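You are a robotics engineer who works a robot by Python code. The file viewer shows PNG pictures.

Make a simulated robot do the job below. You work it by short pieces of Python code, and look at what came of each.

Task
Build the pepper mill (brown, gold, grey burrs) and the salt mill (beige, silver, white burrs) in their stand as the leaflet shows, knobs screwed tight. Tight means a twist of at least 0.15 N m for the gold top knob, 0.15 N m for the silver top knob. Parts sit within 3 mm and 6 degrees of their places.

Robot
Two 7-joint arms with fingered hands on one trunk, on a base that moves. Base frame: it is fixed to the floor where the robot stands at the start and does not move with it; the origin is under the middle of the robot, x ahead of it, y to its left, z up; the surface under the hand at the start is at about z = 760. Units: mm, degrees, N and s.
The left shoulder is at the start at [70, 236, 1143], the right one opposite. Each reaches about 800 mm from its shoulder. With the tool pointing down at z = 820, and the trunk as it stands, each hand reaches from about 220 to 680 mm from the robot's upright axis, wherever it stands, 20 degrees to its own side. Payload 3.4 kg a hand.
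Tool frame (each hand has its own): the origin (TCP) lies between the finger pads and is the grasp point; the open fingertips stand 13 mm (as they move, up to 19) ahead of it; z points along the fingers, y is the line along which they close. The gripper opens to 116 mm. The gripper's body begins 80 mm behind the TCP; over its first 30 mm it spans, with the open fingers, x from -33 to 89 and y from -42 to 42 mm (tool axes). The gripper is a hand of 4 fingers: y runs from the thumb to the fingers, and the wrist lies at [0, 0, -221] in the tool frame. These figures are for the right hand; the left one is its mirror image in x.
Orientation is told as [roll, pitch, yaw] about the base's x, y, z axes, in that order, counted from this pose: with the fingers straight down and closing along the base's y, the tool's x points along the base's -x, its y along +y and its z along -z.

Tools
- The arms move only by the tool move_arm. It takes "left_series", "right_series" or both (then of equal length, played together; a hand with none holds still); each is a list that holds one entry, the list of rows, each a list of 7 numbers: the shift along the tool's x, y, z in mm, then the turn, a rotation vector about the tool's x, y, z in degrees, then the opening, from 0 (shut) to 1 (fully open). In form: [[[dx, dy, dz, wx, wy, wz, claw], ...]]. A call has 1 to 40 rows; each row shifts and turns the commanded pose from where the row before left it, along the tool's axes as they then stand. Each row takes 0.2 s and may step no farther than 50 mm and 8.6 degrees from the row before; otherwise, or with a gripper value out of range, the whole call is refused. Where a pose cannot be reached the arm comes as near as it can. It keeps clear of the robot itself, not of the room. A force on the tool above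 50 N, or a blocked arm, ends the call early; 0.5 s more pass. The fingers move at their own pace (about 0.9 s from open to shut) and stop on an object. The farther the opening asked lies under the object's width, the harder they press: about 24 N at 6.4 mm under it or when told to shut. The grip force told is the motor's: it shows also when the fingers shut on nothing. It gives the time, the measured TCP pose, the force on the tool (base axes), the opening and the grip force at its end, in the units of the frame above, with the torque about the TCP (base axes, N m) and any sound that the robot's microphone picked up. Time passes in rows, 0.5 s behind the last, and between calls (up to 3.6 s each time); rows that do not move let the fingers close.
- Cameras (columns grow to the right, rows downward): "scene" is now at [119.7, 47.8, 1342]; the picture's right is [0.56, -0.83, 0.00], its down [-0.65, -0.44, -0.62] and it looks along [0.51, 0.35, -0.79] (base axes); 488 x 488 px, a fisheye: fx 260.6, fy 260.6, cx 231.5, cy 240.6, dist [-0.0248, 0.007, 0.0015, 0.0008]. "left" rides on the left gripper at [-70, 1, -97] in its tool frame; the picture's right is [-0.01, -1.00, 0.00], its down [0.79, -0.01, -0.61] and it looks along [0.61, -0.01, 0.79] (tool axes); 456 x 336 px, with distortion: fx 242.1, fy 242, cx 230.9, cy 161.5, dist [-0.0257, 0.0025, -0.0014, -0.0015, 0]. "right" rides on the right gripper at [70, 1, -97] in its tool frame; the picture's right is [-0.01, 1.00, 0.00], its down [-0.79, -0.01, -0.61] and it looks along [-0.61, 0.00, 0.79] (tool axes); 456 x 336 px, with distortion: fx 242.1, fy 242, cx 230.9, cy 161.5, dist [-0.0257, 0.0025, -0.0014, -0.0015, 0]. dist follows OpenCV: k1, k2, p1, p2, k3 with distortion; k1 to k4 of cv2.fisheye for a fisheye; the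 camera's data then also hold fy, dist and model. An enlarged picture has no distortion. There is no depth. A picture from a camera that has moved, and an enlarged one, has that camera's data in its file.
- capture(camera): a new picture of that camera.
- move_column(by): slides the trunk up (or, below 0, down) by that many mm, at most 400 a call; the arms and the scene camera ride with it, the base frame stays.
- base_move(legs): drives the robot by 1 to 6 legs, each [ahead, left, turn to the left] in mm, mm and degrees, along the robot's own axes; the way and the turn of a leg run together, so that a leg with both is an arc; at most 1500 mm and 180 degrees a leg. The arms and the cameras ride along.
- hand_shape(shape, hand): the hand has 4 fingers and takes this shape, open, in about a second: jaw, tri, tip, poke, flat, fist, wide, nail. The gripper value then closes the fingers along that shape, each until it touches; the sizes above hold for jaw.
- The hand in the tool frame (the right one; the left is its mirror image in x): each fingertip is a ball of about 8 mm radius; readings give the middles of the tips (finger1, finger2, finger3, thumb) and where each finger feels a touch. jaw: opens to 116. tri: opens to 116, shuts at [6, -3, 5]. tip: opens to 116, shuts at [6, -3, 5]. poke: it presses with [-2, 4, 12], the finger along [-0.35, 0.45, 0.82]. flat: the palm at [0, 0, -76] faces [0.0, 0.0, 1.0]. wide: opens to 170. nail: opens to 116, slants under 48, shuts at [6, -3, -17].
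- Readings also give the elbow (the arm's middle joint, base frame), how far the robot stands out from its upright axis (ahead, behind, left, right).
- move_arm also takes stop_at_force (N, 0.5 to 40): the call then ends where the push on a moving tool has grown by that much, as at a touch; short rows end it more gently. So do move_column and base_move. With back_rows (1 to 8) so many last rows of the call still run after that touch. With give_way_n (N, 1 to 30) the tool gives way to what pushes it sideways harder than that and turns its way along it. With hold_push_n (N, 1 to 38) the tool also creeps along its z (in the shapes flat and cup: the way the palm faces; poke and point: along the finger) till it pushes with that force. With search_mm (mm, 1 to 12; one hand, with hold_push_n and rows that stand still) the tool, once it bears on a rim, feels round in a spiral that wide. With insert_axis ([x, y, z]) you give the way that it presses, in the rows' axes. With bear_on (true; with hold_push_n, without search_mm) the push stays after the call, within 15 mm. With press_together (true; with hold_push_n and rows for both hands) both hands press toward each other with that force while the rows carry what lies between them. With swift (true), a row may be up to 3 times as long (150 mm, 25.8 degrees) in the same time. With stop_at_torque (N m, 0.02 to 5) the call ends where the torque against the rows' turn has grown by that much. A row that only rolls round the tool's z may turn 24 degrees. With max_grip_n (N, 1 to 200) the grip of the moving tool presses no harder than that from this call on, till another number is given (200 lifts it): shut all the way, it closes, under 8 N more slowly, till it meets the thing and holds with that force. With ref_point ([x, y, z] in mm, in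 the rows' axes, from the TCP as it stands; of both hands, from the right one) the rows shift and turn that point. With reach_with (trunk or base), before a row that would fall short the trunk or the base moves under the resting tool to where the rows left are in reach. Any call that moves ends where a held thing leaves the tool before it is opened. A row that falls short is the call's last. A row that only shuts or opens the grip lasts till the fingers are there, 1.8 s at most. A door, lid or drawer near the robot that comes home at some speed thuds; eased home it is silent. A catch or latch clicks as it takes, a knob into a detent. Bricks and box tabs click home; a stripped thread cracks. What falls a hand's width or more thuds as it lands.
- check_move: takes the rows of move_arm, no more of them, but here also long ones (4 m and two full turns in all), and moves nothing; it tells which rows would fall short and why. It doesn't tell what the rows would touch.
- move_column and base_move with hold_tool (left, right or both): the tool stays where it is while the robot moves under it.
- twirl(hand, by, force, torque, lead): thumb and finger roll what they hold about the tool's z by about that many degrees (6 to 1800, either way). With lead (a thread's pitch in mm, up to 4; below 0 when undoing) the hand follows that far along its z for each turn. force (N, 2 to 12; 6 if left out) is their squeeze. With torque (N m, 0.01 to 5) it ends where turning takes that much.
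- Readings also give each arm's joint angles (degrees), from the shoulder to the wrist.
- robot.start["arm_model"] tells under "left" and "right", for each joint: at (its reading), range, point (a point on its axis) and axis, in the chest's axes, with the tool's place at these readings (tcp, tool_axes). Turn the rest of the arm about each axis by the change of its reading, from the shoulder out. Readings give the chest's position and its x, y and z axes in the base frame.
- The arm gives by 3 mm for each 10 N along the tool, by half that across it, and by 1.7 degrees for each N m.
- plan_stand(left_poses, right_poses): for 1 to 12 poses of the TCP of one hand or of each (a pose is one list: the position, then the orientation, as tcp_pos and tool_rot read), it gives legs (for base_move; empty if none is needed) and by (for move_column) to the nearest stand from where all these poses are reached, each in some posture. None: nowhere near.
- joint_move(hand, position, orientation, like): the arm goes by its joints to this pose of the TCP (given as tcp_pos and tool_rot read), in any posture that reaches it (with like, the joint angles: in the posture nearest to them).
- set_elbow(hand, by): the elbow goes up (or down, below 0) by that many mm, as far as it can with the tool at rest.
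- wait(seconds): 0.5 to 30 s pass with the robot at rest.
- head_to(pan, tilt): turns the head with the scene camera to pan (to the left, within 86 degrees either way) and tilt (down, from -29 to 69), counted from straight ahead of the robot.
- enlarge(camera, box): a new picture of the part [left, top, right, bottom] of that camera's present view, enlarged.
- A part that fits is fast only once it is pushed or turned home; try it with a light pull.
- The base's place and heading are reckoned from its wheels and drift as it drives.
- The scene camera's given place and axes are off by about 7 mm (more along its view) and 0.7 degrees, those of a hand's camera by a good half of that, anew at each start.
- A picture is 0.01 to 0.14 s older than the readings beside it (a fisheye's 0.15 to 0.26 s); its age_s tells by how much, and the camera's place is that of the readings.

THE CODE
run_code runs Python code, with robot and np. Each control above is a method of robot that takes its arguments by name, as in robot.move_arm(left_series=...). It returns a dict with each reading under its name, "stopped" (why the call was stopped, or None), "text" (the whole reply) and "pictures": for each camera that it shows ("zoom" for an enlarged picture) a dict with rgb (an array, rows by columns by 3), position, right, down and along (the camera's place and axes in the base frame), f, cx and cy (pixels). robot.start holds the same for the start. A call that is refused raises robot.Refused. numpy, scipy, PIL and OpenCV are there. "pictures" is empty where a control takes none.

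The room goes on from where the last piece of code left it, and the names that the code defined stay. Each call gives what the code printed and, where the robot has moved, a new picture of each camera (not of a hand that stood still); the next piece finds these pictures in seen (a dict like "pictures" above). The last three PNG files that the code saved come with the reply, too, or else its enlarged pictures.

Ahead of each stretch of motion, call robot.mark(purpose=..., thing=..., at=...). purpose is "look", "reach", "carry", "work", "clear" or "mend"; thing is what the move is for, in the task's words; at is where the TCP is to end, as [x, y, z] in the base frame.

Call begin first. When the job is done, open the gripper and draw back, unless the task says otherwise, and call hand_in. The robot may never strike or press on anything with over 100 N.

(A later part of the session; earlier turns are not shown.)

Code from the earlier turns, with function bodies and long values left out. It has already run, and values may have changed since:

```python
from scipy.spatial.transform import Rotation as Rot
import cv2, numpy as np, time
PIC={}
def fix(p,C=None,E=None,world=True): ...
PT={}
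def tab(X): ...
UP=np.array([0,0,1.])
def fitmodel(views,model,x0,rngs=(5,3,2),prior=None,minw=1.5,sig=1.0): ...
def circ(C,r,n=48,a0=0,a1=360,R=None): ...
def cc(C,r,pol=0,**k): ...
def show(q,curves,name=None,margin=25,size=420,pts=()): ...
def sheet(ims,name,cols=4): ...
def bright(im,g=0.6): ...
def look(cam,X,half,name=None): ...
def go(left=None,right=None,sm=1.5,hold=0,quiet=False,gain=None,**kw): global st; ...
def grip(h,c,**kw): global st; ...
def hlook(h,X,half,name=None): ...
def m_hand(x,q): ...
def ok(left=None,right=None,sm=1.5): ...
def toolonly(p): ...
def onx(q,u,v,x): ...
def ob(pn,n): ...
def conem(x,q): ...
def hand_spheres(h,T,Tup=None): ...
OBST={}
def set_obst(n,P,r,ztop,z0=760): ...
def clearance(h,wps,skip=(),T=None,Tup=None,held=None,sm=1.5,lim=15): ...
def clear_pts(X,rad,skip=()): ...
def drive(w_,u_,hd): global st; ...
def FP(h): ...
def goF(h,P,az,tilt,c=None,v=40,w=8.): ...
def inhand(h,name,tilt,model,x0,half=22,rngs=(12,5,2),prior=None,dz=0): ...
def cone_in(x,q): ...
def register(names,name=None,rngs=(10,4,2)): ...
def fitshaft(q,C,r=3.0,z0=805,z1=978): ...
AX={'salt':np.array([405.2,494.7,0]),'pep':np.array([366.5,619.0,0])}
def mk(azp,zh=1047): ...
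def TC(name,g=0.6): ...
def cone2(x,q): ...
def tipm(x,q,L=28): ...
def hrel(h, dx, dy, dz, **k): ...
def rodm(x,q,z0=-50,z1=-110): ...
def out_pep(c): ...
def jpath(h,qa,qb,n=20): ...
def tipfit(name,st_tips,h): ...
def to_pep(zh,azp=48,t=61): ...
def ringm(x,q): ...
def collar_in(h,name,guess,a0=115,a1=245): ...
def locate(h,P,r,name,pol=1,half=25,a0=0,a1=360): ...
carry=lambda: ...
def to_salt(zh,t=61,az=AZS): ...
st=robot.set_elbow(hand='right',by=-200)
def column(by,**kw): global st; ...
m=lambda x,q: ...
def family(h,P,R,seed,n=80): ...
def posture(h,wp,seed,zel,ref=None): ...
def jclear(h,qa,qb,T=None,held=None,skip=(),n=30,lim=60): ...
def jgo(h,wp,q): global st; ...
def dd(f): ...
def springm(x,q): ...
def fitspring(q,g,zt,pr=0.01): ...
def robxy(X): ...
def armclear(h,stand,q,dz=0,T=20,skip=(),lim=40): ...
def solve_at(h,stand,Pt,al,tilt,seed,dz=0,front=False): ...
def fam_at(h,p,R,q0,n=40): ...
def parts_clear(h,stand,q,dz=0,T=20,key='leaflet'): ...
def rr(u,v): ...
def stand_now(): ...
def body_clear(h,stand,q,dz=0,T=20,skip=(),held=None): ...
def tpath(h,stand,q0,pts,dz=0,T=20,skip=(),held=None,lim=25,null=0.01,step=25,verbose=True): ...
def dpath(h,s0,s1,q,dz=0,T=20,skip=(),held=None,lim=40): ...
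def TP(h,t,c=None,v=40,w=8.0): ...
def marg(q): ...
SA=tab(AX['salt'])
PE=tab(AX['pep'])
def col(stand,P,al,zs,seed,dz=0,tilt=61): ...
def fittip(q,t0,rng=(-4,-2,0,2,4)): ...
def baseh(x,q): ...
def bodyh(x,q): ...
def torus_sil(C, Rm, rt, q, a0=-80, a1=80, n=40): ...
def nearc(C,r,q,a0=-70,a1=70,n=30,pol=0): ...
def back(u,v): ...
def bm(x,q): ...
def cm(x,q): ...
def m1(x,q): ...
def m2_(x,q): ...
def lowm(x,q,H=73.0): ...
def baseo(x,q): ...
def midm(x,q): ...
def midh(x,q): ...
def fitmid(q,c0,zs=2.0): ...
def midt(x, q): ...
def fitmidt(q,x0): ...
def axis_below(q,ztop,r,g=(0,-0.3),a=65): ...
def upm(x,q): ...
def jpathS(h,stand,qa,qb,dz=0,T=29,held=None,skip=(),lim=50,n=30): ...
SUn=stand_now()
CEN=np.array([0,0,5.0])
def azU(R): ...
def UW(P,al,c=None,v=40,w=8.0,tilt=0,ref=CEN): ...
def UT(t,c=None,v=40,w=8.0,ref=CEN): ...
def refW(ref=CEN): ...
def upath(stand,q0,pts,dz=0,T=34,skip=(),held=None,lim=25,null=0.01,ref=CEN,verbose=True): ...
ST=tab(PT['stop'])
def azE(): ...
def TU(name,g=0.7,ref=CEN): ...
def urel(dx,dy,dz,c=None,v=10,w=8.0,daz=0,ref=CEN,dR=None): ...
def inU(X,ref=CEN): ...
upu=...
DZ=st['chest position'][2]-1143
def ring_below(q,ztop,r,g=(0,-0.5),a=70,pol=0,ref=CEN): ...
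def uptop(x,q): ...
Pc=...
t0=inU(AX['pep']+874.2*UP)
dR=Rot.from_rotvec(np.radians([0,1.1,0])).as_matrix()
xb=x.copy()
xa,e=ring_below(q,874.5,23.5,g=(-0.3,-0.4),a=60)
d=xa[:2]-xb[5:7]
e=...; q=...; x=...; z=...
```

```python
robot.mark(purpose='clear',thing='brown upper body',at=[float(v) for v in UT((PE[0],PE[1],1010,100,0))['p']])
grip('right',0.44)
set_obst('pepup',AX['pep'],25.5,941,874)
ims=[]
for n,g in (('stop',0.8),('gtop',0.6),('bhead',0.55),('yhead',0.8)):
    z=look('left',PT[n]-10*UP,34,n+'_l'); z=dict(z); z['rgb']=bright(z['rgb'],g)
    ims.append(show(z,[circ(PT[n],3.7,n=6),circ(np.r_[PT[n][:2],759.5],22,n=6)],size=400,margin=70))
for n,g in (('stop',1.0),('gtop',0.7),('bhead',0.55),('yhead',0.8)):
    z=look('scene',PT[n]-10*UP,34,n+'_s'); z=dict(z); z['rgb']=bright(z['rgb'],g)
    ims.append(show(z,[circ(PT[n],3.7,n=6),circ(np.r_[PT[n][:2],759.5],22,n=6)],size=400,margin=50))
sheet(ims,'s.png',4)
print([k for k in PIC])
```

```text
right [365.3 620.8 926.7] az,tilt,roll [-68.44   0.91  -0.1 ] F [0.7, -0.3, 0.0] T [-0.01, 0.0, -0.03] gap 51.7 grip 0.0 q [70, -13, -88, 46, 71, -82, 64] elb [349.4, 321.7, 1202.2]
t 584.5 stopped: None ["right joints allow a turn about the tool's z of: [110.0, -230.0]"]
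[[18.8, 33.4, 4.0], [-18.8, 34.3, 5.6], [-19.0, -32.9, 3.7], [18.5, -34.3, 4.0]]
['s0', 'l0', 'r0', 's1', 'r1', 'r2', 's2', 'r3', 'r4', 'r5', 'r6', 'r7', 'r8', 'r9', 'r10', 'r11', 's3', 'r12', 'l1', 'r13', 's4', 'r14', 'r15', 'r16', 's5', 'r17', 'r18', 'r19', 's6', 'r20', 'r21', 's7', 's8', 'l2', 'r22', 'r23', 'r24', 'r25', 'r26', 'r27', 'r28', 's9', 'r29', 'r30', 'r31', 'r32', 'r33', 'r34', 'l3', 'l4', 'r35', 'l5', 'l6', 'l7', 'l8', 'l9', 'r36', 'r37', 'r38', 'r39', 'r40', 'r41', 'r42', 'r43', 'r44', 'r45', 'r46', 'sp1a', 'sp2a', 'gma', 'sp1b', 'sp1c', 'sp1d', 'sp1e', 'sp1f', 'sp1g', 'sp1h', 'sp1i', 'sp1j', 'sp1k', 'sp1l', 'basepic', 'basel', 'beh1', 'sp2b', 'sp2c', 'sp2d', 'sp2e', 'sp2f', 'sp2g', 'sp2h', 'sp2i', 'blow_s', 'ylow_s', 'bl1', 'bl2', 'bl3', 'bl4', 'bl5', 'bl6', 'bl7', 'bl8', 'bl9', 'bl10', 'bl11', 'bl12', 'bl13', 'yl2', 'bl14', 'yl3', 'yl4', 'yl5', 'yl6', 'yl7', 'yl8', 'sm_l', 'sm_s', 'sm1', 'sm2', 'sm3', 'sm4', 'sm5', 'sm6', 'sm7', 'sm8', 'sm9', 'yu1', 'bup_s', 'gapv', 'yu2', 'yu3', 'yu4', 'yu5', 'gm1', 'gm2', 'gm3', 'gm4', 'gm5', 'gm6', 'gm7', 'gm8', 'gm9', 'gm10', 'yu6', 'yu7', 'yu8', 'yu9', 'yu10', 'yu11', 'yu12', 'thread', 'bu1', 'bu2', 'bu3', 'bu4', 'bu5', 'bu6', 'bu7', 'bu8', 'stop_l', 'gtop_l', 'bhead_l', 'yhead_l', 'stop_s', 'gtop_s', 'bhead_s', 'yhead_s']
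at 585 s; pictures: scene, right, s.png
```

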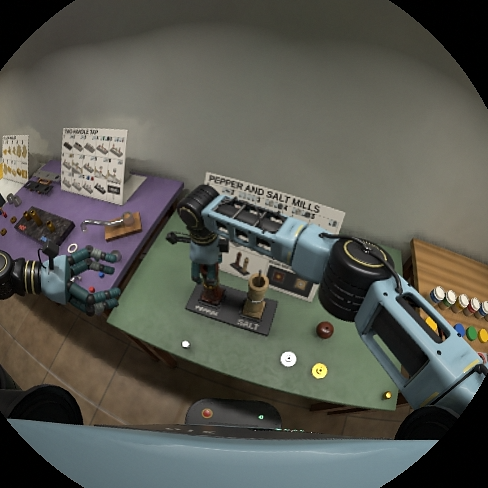

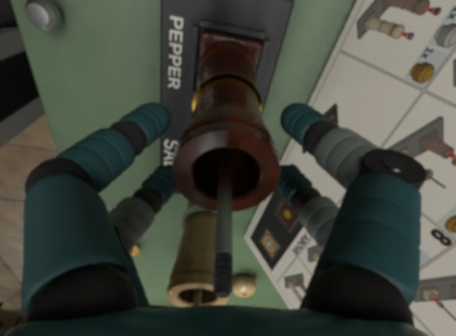

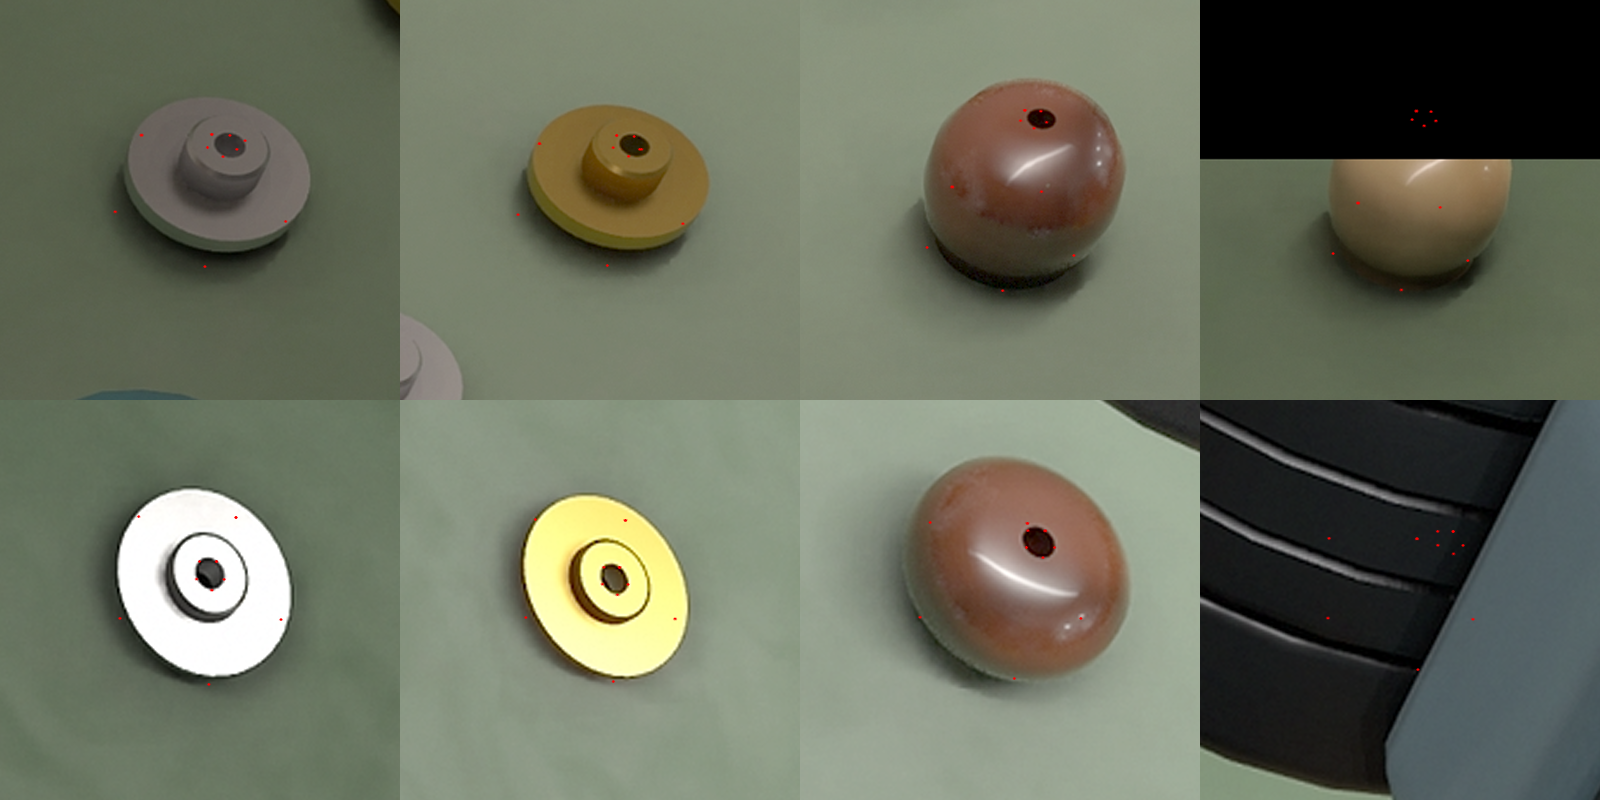

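```python
def topf(x,q):
    cx,cy,zt,rh,z1,R1,z2,r0=x
    return [cc([cx,cy,zt],r0,0,n=24),cc([cx,cy,zt],rh,0,n=40),cc([cx,cy,zt-z1],R1,0,n=60),nearc([cx,cy,zt-z2],R1,q,-60,60,n=24)]
ims=[]
for n,g in (('stop',0.6),('gtop',0.6)):
    q_=fix(PIC[n+'_l']); q_['rgb']=bright(q_['rgb'],g); P_=PT[n]
    xx,e=fitmodel([q_],lambda x,q:[cc([x[0],x[1],777.3],3.7,1,n=24)],P_[:2],(20,8,3),prior=np.array([9,9.]))
    xx,e=fitmodel([q_],topf,[xx[0],xx[1],777.3,9.3,8,22,12,3.7],(8,4,2),prior=np.array([9,9,0.01,2,3,2,3,1])); print(xx,e)
    ims.append(show(q_,topf(xx,q_),size=600,margin=40))
sheet(ims,'s.png',2)
```

```text
[333.91 325.67 777.3    8.88   7.94  22.    11.94   3.67] (0.06463430646680363, 0.9714285714285714)
[350.83 228.98 777.3    8.92   8.06  21.92  12.07   3.6 ] (0.055563887702256703, 0.9863945578231292)
at 585 s; pictures: s.png
```

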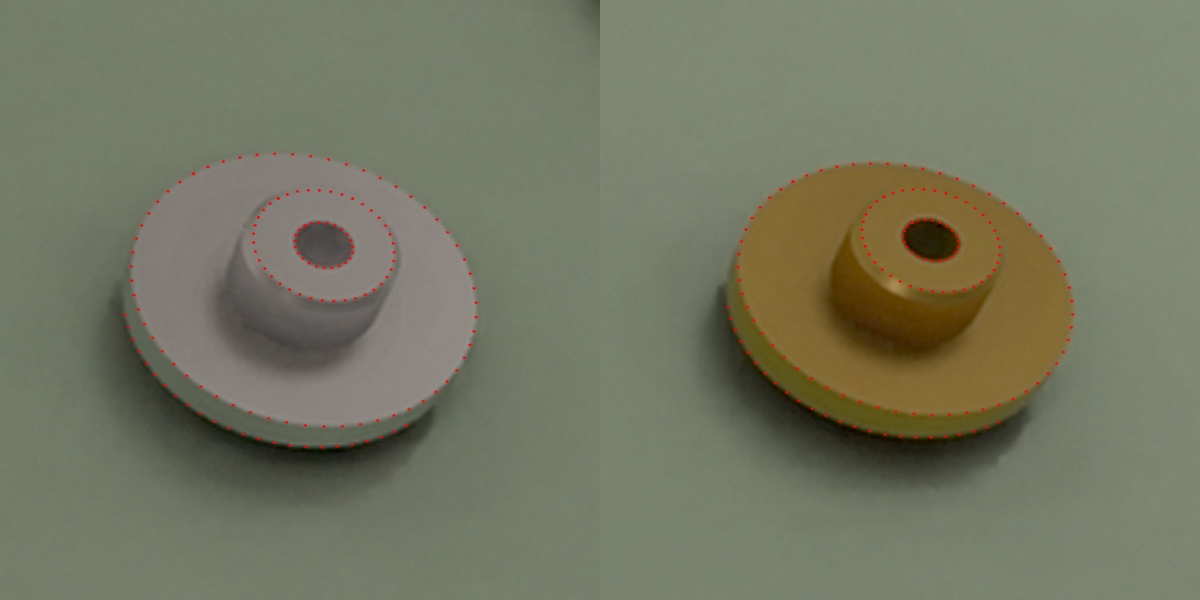

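```python
def toph(x,q):
    c=np.array(x[:3])  # middle of the disc
    R=Rot.from_rotvec(np.radians([x[4],x[3],0])).as_matrix(); n=R[:,2]
    return [cc(c+10*n,3.65,0,n=24,R=R),cc(c+10*n,8.9,0,n=36,R=R),cc(c+2*n,22.0,0,n=60,R=R),cc(c-2*n,22.0,0,a0=-30,a1=30,n=12,R=R)]
def fitany(q,model,x0,prior,rng=(-2,0,2),rngs=(10,5,2)):
    best=None
    for dx in rng:
        for dy in rng:
            g=np.array(x0,float); g[0]+=dx; g[1]+=dy
            x,e=fitmodel([q],model,g,rngs,prior=np.array(prior,float))
            if best is None or e[1]-0.1*e[0]>best[1][1]-0.1*best[1][0]: best=(x,e)
    return best
s_=tab(refW()); qR=st['right_joint angles']
P1=[(s_[0],s_[1],992,100,0),(s_[0]-18,s_[1]-16,1015,99,0),(125,540,1000,95,0),(ST[0]+3,ST[1]+22,830,90,0),(ST[0],ST[1],795,90,0)]
upath(SUn,qR,P1+[(ST[0],ST[1],768.5,90)],dz=DZ,T=32)
wr=[UT(P1[0],0.44,v=30),UT(P1[1],0.44,v=30),UT(P1[2],0.42,v=42),UT(P1[3],0.42,v=42),UT(P1[4],0.42,v=20)]
d=clearance('right',wr,lim=30)
if ok(right=wr) and d>1.5:
    robot.mark(purpose='reach',thing='silver top plate',at=[float(v) for v in UT((ST[0],ST[1],768.5,90,0))['p']])
    go(right=wr)
    hlook('right',PT['stop']-8*UP,36,'st1'); q=TU('st1',0.7)
    c0=inU(PT['stop']-10*UP); print(c0)
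    x,e=fitany(q,toph,np.r_[c0,0,0],[9,9,4,0.2,0.2]); print(x,e)
    show(q,toph(x,q),'s.png',size=700,margin=90,pts=[np.zeros(3)]);
```

```text
[211, 649, 992, 100, 0] [76, -10, -84, 53, 74, -89, 67] err 0 marg 12 elb [117, 359, 1233]
   [193, 633, 1015, 99, 0] [78, -4, -83, 65, 76, -92, 75] err 0 marg 16 elb [132, 334, 1238]
   [125, 540, 1000, 95, 0] [75, 17, -87, 103, 76, -92, 96] err 0 marg 22 elb [154, 237, 1222]
   [97, 401, 830, 90, 0] [58, 40, -103, 114, 53, -72, 97] err 0 marg 24 elb [111, 117, 1166]
   [94, 379, 795, 90, 0] [54, 42, -104, 111, 48, -67, 96] err 0 marg 31 elb [99, 106, 1156]
   [94, 379, 768, 90, 0] [51, 40, -104, 106, 47, -65, 94] err 0 marg 36 elb [94, 113, 1143]
   clear {'stop': (7, 5.0), 'pepshaft': (13, 1.2), 'saltup': (18, 2.5), 'pepup': (3, -0.8), 'table': (0, 5.0)}
right clearance {'pepup': (4.0, 0.0), 'pepshaft': (8.8, 0.0), 'stop': (15.4, 16.0), 'saltup': (18.4, 10.25), 'saltshaft': (26.2, 9.0), 'table': (27.0, 16.0)} of 16
16 rows: every row is in reach
right meas-cmd [-0.36 -0.77  0.6 ] [-0.13  0.06  0.24]
right [334.4 328.4 800.6] az,tilt,roll [-117.      0.14   -0.1 ] F [0.7, 0.8, -0.4] T [-0.01, 0.03, -0.02] gap 48.6 grip 0.0 q [52, 43, -102, 112, 47, -69, 95] elb [420.2, 62.8, 1148.5]
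t 588.9 stopped: None ["right joints allow a turn about the tool's z of: [140.0, -290.0]"]
[  0.32  -0.29 -27.95]
[  0.03  -1.02 -27.25   0.26  -0.01] (0.23390154017918552, 0.8333333333333334)
at 589 s; pictures: scene, right, s.png
```

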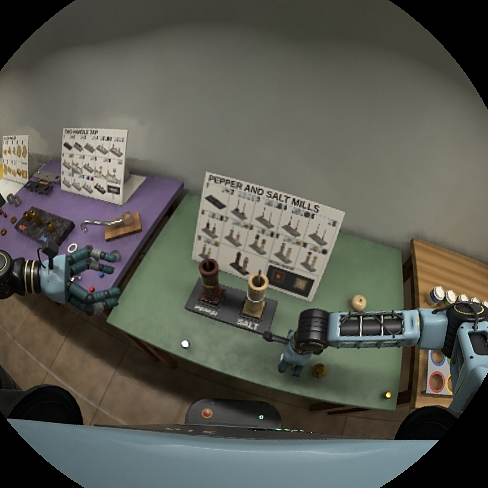

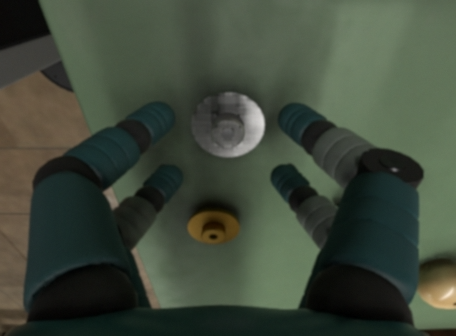

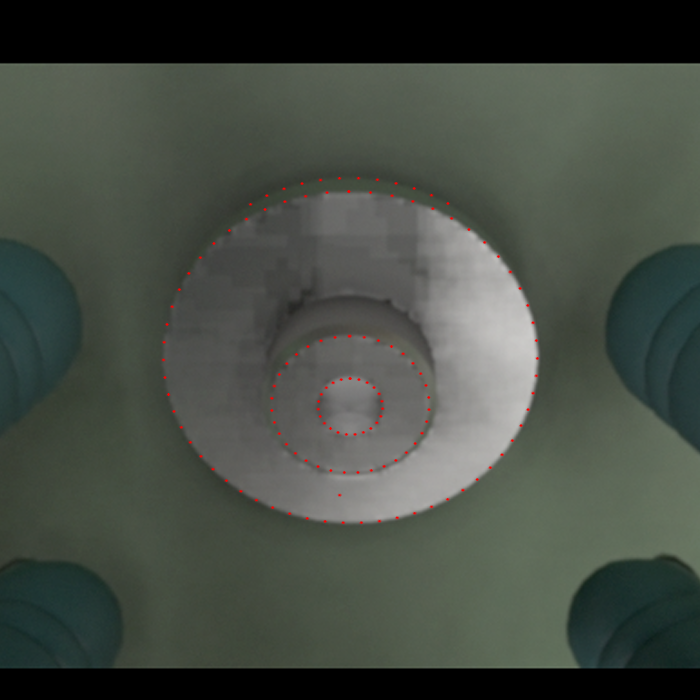

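```python
go(right=[urel(0.4,-0.5,-19,v=18),urel(0.4,-0.5,-27.6,v=6)],stop_at_force=2)
print(refW())
hlook('right',refW(),36,'st2'); q=TU('st2',0.7)
x,e=fitany(q,toph,[-0.4,-0.5,-0.3,0,0],[9,9,4,0.2,0.2]); print(x,e)
show(q,toph(x,q),'s.png',size=700,margin=120,pts=[np.zeros(3)]);
```

```text
right meas-cmd [0.47 0.88 0.  ] [-0.06  0.03  0.12]
right [335.4 330.2 773.8] az,tilt,roll [-117.      0.14   -0.1 ] F [-0.6, -0.1, 0.7] T [0.03, -0.01, 0.01] gap 49.0 grip 0.1 q [49, 41, -102, 106, 46, -66, 94] elb [416.1, 69.6, 1139.4]
t 590.9 stopped: stopped in row 4 (right hand): the force on the tool changed by as much as was asked; the commanded pose now lies on the row's line, as far along as the tool got ['right_touch: [-, [-19.8, 35.4, 14.1], -, [23.0, -35.9, 13.9]]', "right joints allow a turn about the tool's z of: [140.0, -290.0]", "stopped in row 4 (right hand): the force on the tool changed by as much as was asked; the commanded pose now lies on the row's line, as far along as the tool got"]
[335.4  327.54 768.8 ]
[-1.21  0.28 -1.42  0.13 -0.07] (0.24769725971733975, 0.9015151515151515)
at 591 s; pictures: scene, right, s.png
```

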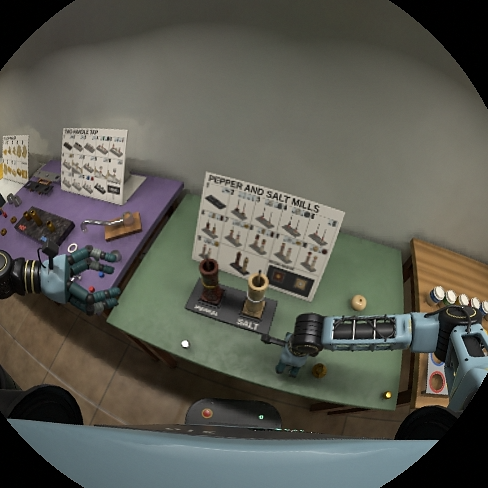

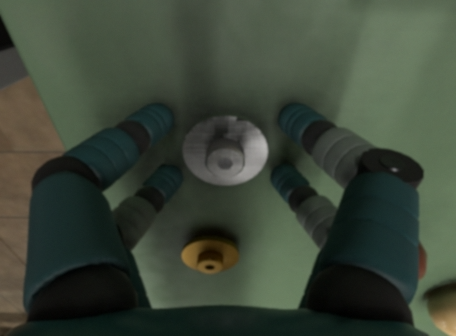

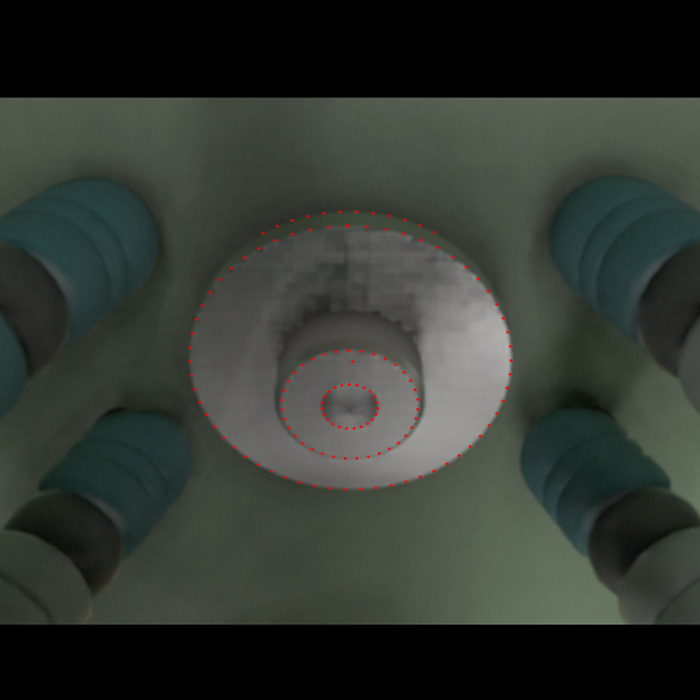

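```python
qR=st['right_joint angles']; b_=tab(refW())
Pc=[(b_[0],b_[1]+2,800,90,0),(135,440,965,90,0),(SA[0]-22,SA[1]-22,1050,90,0),(SA[0],SA[1],1052,90,0)]
upath(SUn,qR,Pc,dz=DZ,T=21,held=[(0,22)],skip=('stop','table'))
good=ok(right=[UT(t) for t in Pc])
grip('right',0.1,max_grip_n=7)
hlook('right',refW(),36,'st3'); q=TU('st3',0.7)
x,e=fitany(q,toph,[-0.6,-0.4,-0.8,0,0],[9,9,4,10,10],rng=(-1,1)); print(x,e)
im1=show(q,toph(x,q),size=600,margin=100,pts=[np.zeros(3)])
if st['right_grasp_force']>4 and abs(x[3])<4 and abs(x[4])<4:
    robot.mark(purpose='carry',thing='silver top plate',at=[float(v) for v in UT((SA[0],SA[1],946,90,0))['p']])
    go(right=[UT(Pc[0],v=15)])
    hlook('right',refW(),36,'st4'); q=TU('st4',0.7)
    x,e=fitany(q,toph,x,[9,9,4,10,10],rng=(-0.5,0.5)); print(x,e)
sheet([im1,show(q,toph(x,q),size=600,margin=100,pts=[np.zeros(3)])],'s.png',2)
```

```text
[95, 381, 800, 90, 0] [51, 43, -100, 111, 48, -70, 94] err 0 marg 33 elb [93, 103, 1149]
   [135, 440, 965, 90, 0] [67, 37, -86, 118, 69, -90, 95] err 0 marg 25 elb [135, 135, 1202]
   [189, 497, 1050, 90, 0] [79, 26, -81, 102, 81, -96, 90] err 0 marg 19 elb [159, 195, 1247]
   [211, 519, 1052, 90, 0] [81, 21, -82, 93, 82, -95, 86] err 0 marg 19 elb [161, 219, 1253]
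   clear {}
11 rows: every row is in reach
right [335.8 328.  773.5] az,tilt,roll [-72.    0.1   0. ] F [0.6, 1.0, 2.8] T [-0.03, -0.05, 0.0] gap 22.1 grip 7.6 q [49, 41, -102, 106, 46, -66, 94] elb [416.1, 69.6, 1139.4]
t 591.8 stopped: None ['right_touch: [[13.2, 16.6, 5.1], [-16.6, 21.3, 9.9], [-15.0, -16.8, 6.3], [14.1, -15.0, 5.4]]', "right joints allow a turn about the tool's z of: [140.0, -290.0]"]
[[19.2, 21.6, 5.1], [-19.7, 22.4, 5.0], [-18.8, -20.6, 5.3], [17.4, -19.3, 4.8]]
[-0.75 -1.31 -2.53  0.22 -0.18] (0.3159818493870519, 0.8837209302325582)
right meas-cmd [ 0.47 -0.04 -0.9 ] [ 0.07  0.13 -0.36]
right [334.9 331.4 804.1] az,tilt,roll [152.4    0.14  -0.1 ] F [-0.5, 0.6, -0.3] T [-0.01, 0.01, 0.05] gap 23.8 grip 7.0 q [51, 43, -100, 112, 48, -70, 95] elb [421.8, 63.7, 1149.2]
t 593.1 stopped: None ['right_touch: [[15.1, 15.3, 4.4], [-15.2, 16.3, 4.2], [-14.3, -14.9, 3.6], [15.5, -15.0, 4.2]]', "right joints allow a turn about the tool's z of: [140.0, -290.0]"]
[-0.64 -0.73 -1.4  -0.06 -0.33] (0.26673169739177327, 0.828125)
at 593 s; pictures: scene, right, s.png
```

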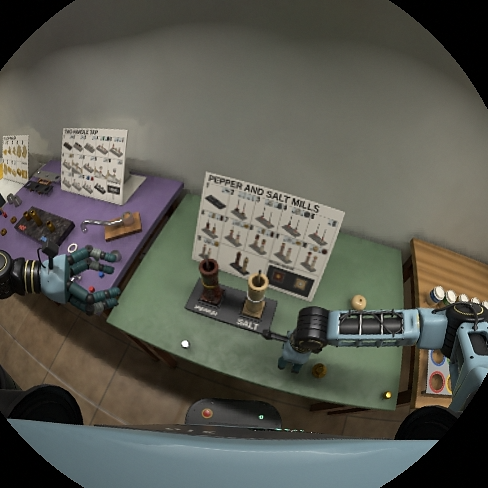

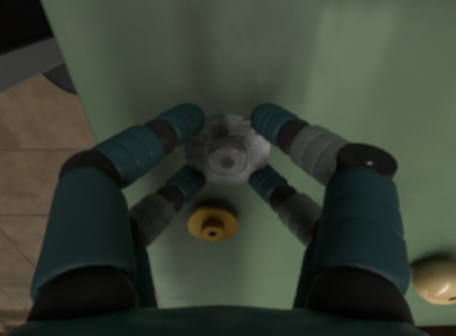

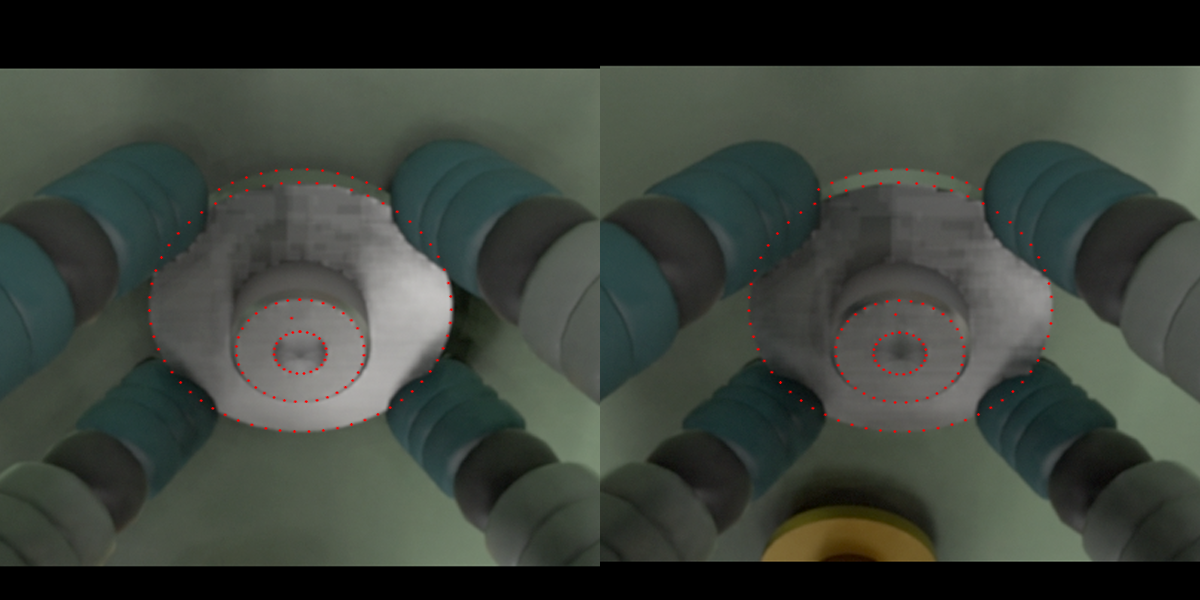

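```python
xp=x.copy(); OBST.pop('stop',None)
print(st['right_fingertips'])
go(right=[UT(Pc[1],v=42),UT(Pc[2],v=40),UT(Pc[3],v=18)])
hlook('right',refW()-40*UP,55,'st5'); q=TU('st5',0.7)
x,e=fitany(q,toph,xp,[9,9,4,10,10],rng=(-0.5,0.5)); print(x,e); xp=x
t0=inU(AX['salt']+993.5*UP); print(t0)
xa,e=ring_below(q,940.7,24.85,g=t0[:2],a=100); print(xa,e)
def tipu(x,q): return [cc(x[:3],2.05,-1,n=32)]
xt,e=fitany(q,tipu,[xa[0],xa[1],t0[2]],[9,9,0.5],rng=(-1,0,1),rngs=(6,3,2)); print(xt,e)
show(q,toph(xp,q)+[cc(xa,24.85,n=30)]+tipu(xt,q),'s.png',size=1000,margin=30);
```

```text
[[18.8, 18.7, 4.0], [-18.7, 20.4, 4.0], [-19.7, -19.6, 4.3], [19.8, -18.4, 3.9]]
right meas-cmd [ 0.18 -1.05  0.4 ] [ 0.07  0.13 -0.36]
right [ 403.2  496.4 1057.4] az,tilt,roll [152.4    0.14  -0.1 ] F [-0.3, 0.2, 0.2] T [0.03, 0.01, 0.03] gap 23.9 grip 7.2 q [79, 21, -79, 94, 80, -98, 87] elb [448.2, 196.0, 1243.1]
t 596.7 stopped: None ['right_touch: [[14.9, 15.6, 4.4], [-15.1, 16.9, 3.4], [-14.9, -15.3, 3.9], [13.8, -15.0, 4.3]]', "right joints allow a turn about the tool's z of: [90.0, -260.0]"]
[-0.5  -0.71 -1.27 -0.68 -0.25] (0.36830975176306185, 0.7709923664122137)
[  0.52  -0.08 -58.7 ]
[   1.5    -1.27 -111.48] (0.2794679973037769, 0.75)
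[  0.64  -2.08 -58.7 ] (0.2647344367149808, 0.8333333333333334)
at 597 s; pictures: scene, right, s.png
```

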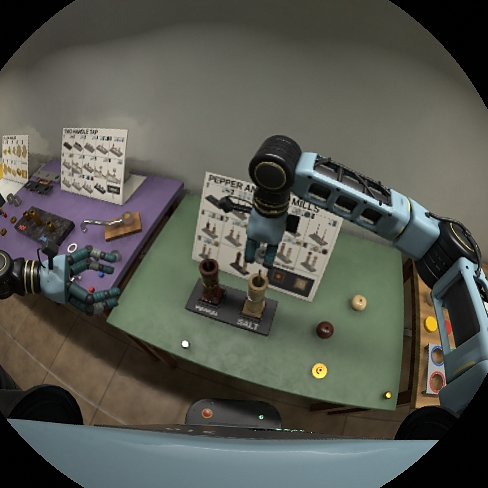

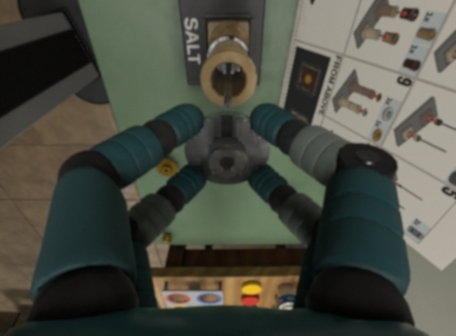

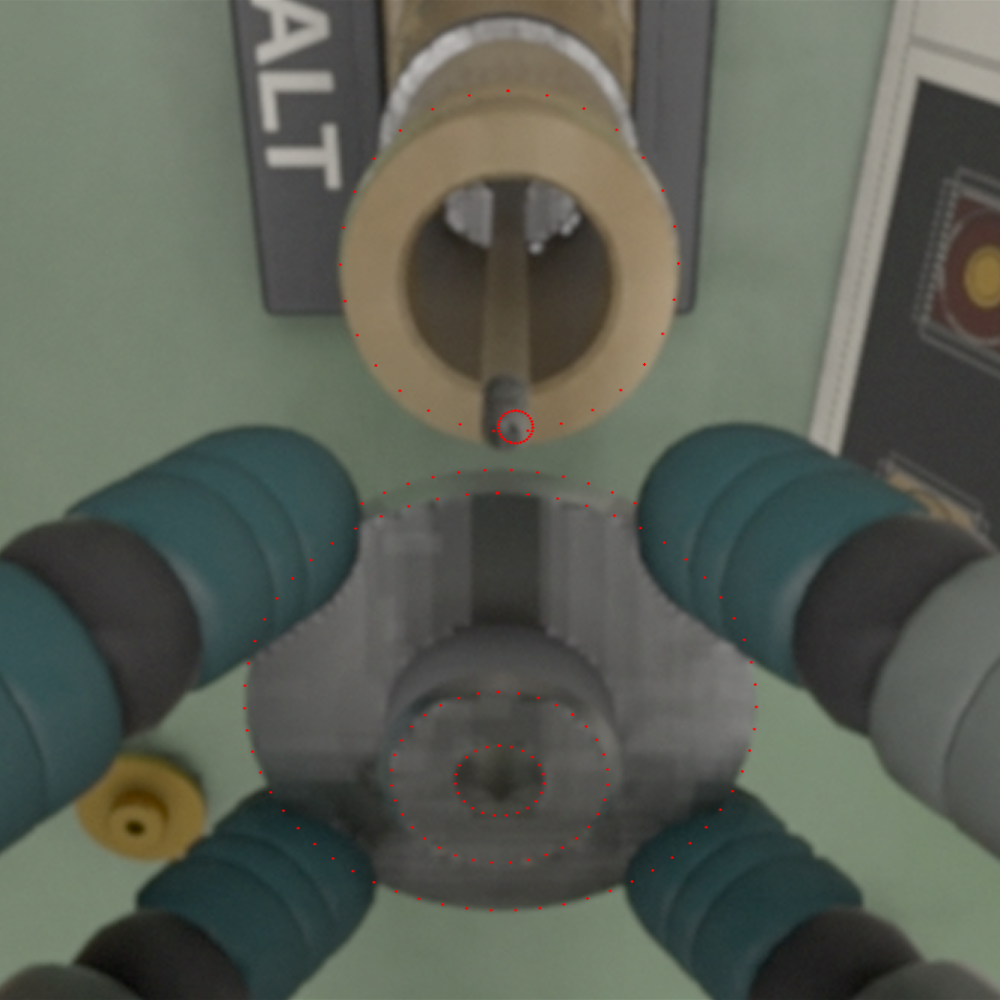

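```python
def bodytop(q,g,ztop=940.7,a=150,ref=CEN):
    zt=ztop-refW(ref)[2]
    m=lambda x,q:[cc(x[:3],24.85,0,a0=55,a1=a,n=24),cc(x[:3],24.85,0,a0=-a,a1=-55,n=24),cc(np.array(x[:3])-1.3*UP,15.68,1,a0=15,a1=a,n=24),cc(np.array(x[:3])-1.3*UP,15.68,1,a0=-a,a1=-15,n=24)]
    x,e=fitany(q,m,[g[0],g[1],zt],[9,9,0.05],rng=(-1.5,0,1.5),rngs=(8,4,2)); return x,e,m(x,q)
xa0,e,cv=bodytop(q,(-1,-1.2)); print(xa0,e)
off=np.array([0.2,-1.0])-xa0[:2]; print('tip-body',off)
z=refW()[2]; d=np.array([0.6,-0.3])
go(right=[urel(d[0],d[1],-22,v=22),urel(d[0],d[1],1006.5-z,v=15)])
hlook('right',refW()-40*UP,50,'st6'); q=TU('st6',0.7)
xa,e,cv=bodytop(q,xa0[:2]-d,a=80); print(xa,e)
print('tip now',xa[:2]+off,'hole',xp[:2])
show(q,toph(xp,q)+cv,'s.png',size=900,margin=30);
```

```text
[  -0.51   -1.2  -111.5 ] (0.30532275219412364, 0.8333333333333334)
tip-body [0.71 0.2 ]
right meas-cmd [-1.11 -0.49  1.6 ] [ 0.03  0.06 -0.18]
right [ 402.1  497.1 1013.1] az,tilt,roll [152.4    0.14  -0.1 ] F [-0.3, 0.0, -0.7] T [0.02, -0.01, 0.0] gap 24.3 grip 7.4 q [74, 21, -81, 93, 76, -93, 86] elb [444.6, 193.8, 1222.1]
t 598.4 stopped: None ['right_touch: [[15.7, 15.0, 4.1], [-15.0, 16.3, 4.3], [-14.8, -15.1, 3.7], [15.2, -15.3, 4.1]]', "right joints allow a turn about the tool's z of: [100.0, -250.0]"]
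[ -0.26  -0.68 -66.19] (0.883516992033911, 0.5729166666666666)
tip now [ 0.45 -0.48] hole [-0.5  -0.71]
at 598 s; pictures: scene, right, s.png
```

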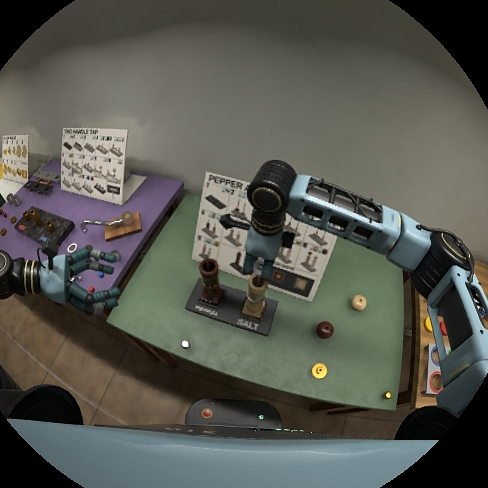

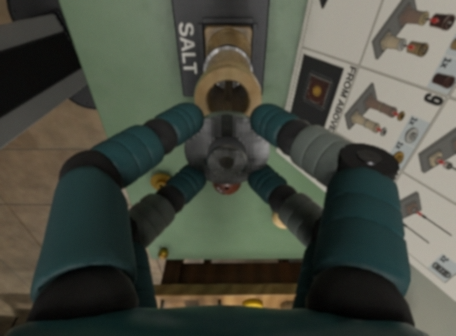

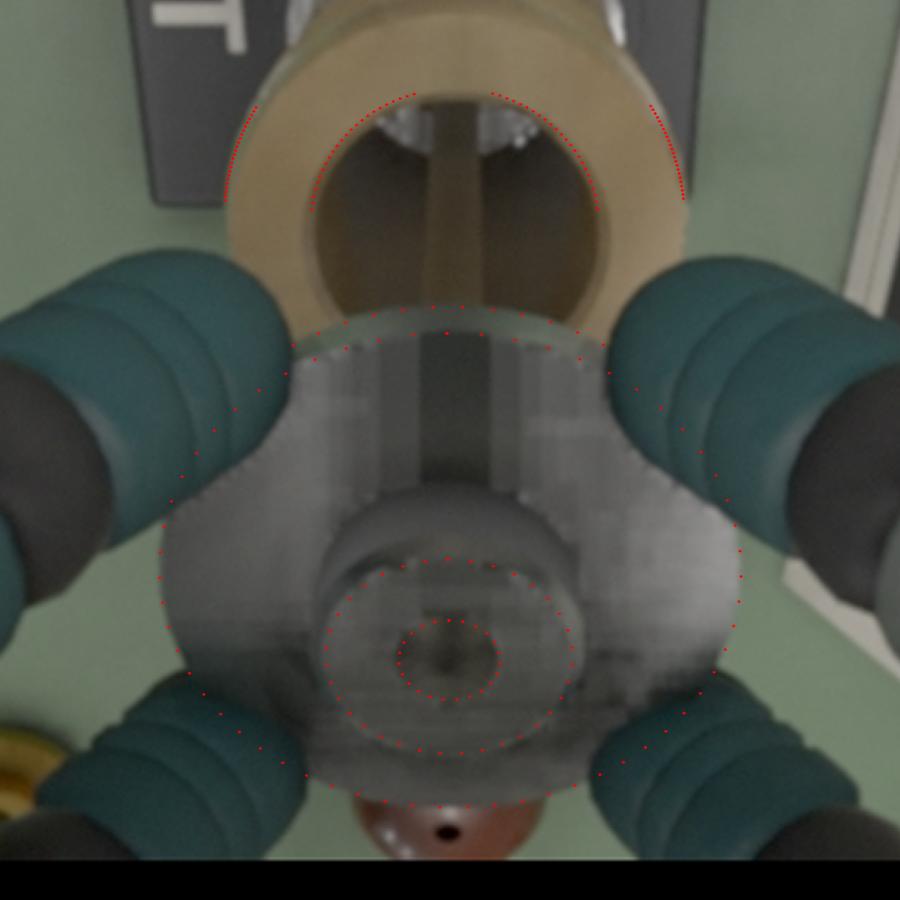

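```python
go(right=[urel(0.4,-0.1,-2,v=6),urel(0.4,-0.1,-13,v=6),urel(0.4,-0.1,-32,v=12)],stop_at_force=2)
print(refW())
hlook('right',refW()-15*UP,50,'st7'); q=TU('st7',0.7)
x,e=fitany(q,lambda x,q:toph(x,q)[1:],xp,[9,9,4,10,10],rng=(-0.5,0.5)); print(x,e)
show(q,toph(x,q)+[cc([-1,-1,940.7-refW()[2]],24.85,n=24)],'s.png',size=800,margin=30);
```

```text
right meas-cmd [ 1.09 -0.78  0.6 ] [ 0.05 -0.05 -0.13]
right [404.  497.1 980.5] az,tilt,roll [107.4   0.1   0. ] F [0.9, 0.4, 0.2] T [0.03, -0.03, -0.01] gap 23.6 grip 6.7 q [73, 21, -84, 91, 74, -90, 85] elb [439.1, 193.4, 1213.2]
t 600.5 stopped: None ['right_touch: [[14.7, 14.6, 3.6], [-15.1, 16.6, 4.2], [-14.0, -15.4, 4.3], [15.0, -15.6, 3.9]]', "right joints allow a turn about the tool's z of: [90.0, -250.0]"]
[405.36 494.94 975.05]
[-0.4  -0.63 -1.49  0.04 -0.84] (0.3479826357026086, 0.8018867924528302)
at 601 s; pictures: scene, right, s.png
```

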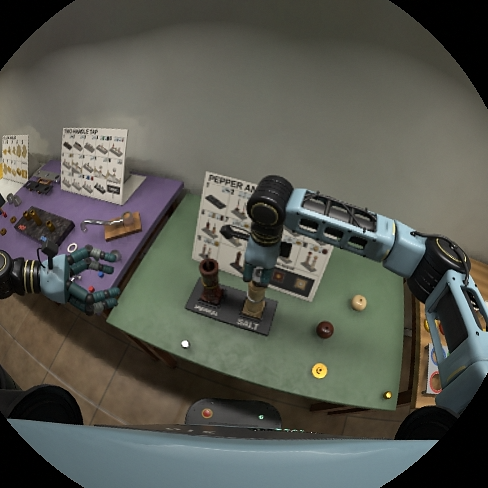

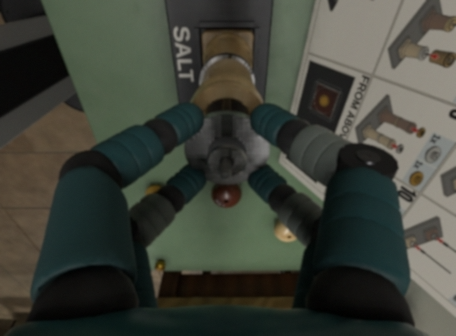

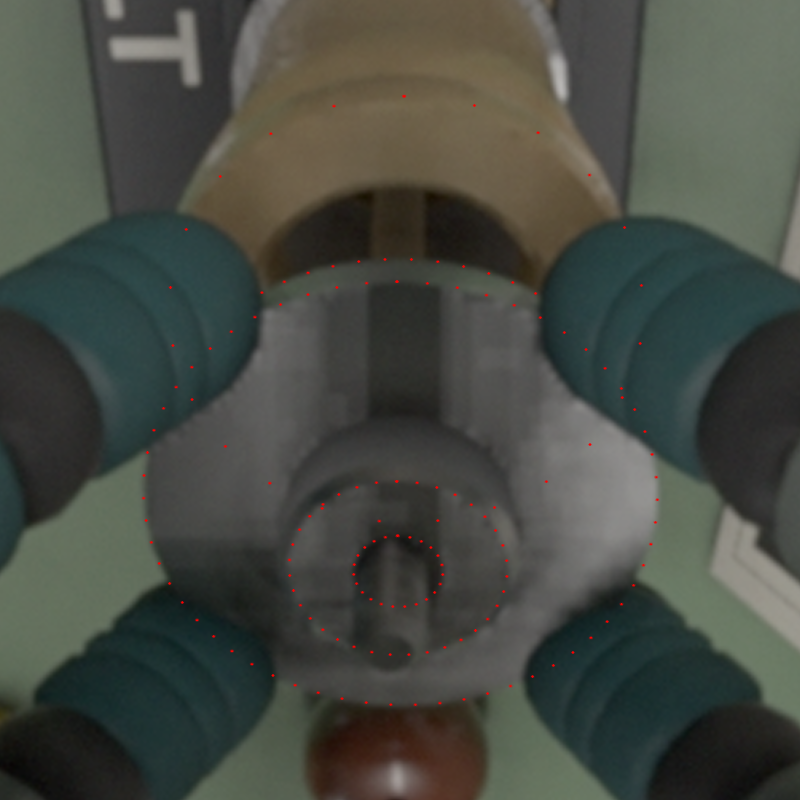

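```python
xp=x.copy(); z=refW()[2]
go(right=[urel(-0.2,0,954-z,v=20),urel(-0.2,0,943-z,v=6)],stop_at_force=2.5)
print(refW())
hlook('right',refW()-5*UP,40,'st8'); q=TU('st8',0.7)
x,e=fitany(q,lambda x,q:toph(x,q)[1:],xp,[9,9,4,10,10],rng=(-0.5,0.5)); print(x,e,'disc mid',x[2]+refW()[2])
im1=show(q,toph(x,q),size=600,margin=90)
if x[2]+refW()[2]<948:
    robot.mark(purpose='clear',thing='silver top plate',at=[float(v) for v in UT((SA[0],SA[1],1010,90,0))['p']])
    grip('right',0.42)
    hlook('right',refW()-5*UP,40,'st9'); q=TU('st9',0.7)
    x,e=fitany(q,lambda x,q:toph(x,q)[1:],[x[0],x[1],942.7-refW()[2],0,0],[9,9,4,10,10],rng=(-0.5,0.5),rngs=(16,8,4,2)); print(x,e,'disc mid',x[2]+refW()[2])
zl=look('left',AX['salt']+935*UP,40,'st10'); zl=dict(zl); zl['rgb']=bright(zl['rgb'],0.7)
sheet([im1,show(q,toph(x,q),size=600,margin=90),show(zl,[circ(AX['salt']+940.7*UP,24.85,n=24)],size=600,margin=80)],'s.png',3)
```

```text
right meas-cmd [ 1.06 -1.29 -0.  ] [ 0.01  0.06 -0.1 ]
right [404.3 496.2 956. ] az,tilt,roll [152.4    0.14  -0.1 ] F [-0.1, -0.5, -0.1] T [0.01, -0.01, -0.02] gap 24.0 grip 7.1 q [70, 20, -86, 90, 72, -87, 84] elb [436.8, 191.7, 1199.7]
t 602.5 stopped: stopped in row 5 (right hand): the force on the tool changed by as much as was asked; the commanded pose now lies on the row's line, as far along as the tool got ['right_touch: [[14.6, 15.7, 3.9], [-15.0, 16.4, 4.0], [-14.7, -14.9, 4.2], [15.1, -14.7, 4.6]]', "right joints allow a turn about the tool's z of: [90.0, -250.0]", "stopped in row 5 (right hand): the force on the tool changed by as much as was asked; the commanded pose now lies on the row's line, as far along as the tool got"]
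[405.68 494.42 951.  ]
[-0.65 -0.88 -1.49 -0.2  -0.11] (0.24175884773641484, 0.8217821782178217) disc mid 949.5131701304482
at 602 s; pictures: scene, right, s.png
```

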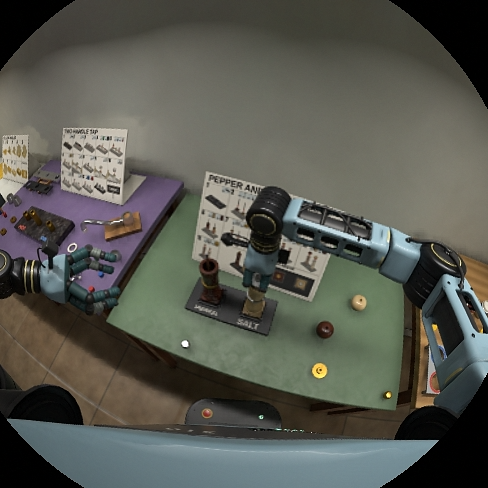

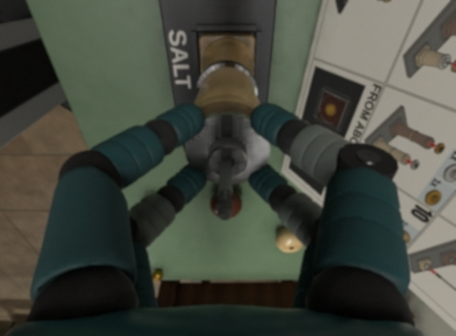

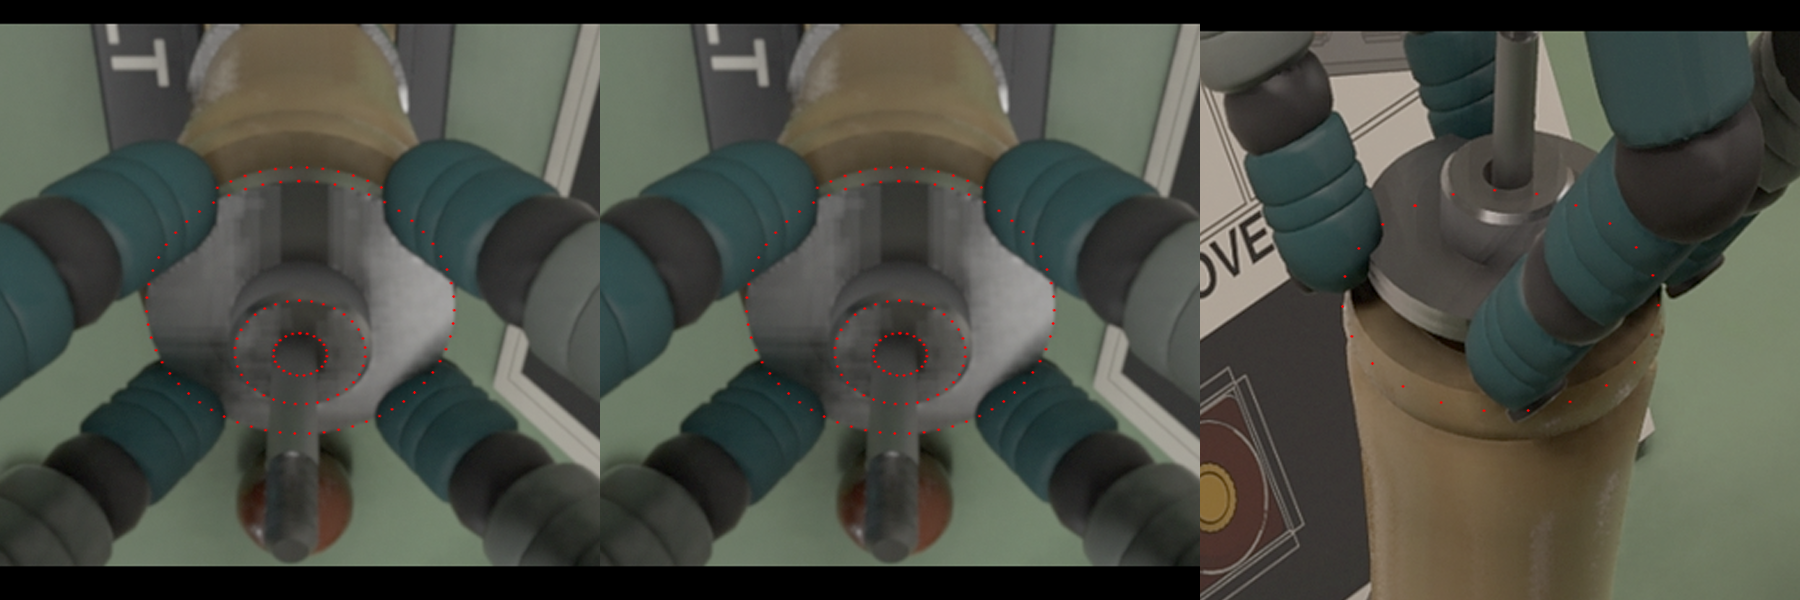

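```python
print(st['text'][st['text'].find('right_tcp_pos'):][:700])
xa,e=ring_below(q,940.9,24.85,g=(-1,-0.8),a=35); print(xa,e)
zl=look('left',AX['salt']+945*UP,28,'st11'); zl=dict(zl); zl['rgb']=bright(zl['rgb'],0.6)
sheet([show(q,[cc(xa,24.85,n=36)],size=800,margin=60),show(zl,[circ(AX['salt']+942*UP,24.85,n=6)],size=800,margin=30)],'s.png',2)
```

```text
right_tcp_pos: [404.3, 496.2, 956.0]
right_tool_rot: [-0.1, 0.1, -72.6]
right_wrist_force: [-0.1, -0.5, -0.1]
right_wrist_torque: [0.01, -0.01, -0.02]
right_finger_gap: 24.0
right_grasp_force: 7.1
right_shape: tip
right_fingertips: [[18.9, 19.3, 4.3], [-18.7, 19.7, 4.5], [-18.7, -18.9, 4.9], [17.5, -18.0, 3.4]]
right_touch: [[14.6, 15.7, 3.9], [-15.0, 16.4, 4.0], [-14.7, -14.9, 4.2], [15.1, -14.7, 4.6]]
right_joint angles: [70.4, 20.2, -85.5, 89.5, 71.7, -87.3, 84.2]
right_elbow: [436.8, 191.7, 1199.7]
right joints allow a turn about the tool's z of: [90.0, -250.0]
trunk travel left (down, up): [-796.0, 144.0]
robot x, y, heading: [2.5, 277.7, 32.6]
stands out: [521.0, 263.0, 555.0, 364.0]
c
[ -1.32  -0.22 -10.1 ] (0.11737836153830213, 1.0)
at 602 s; pictures: s.png
```

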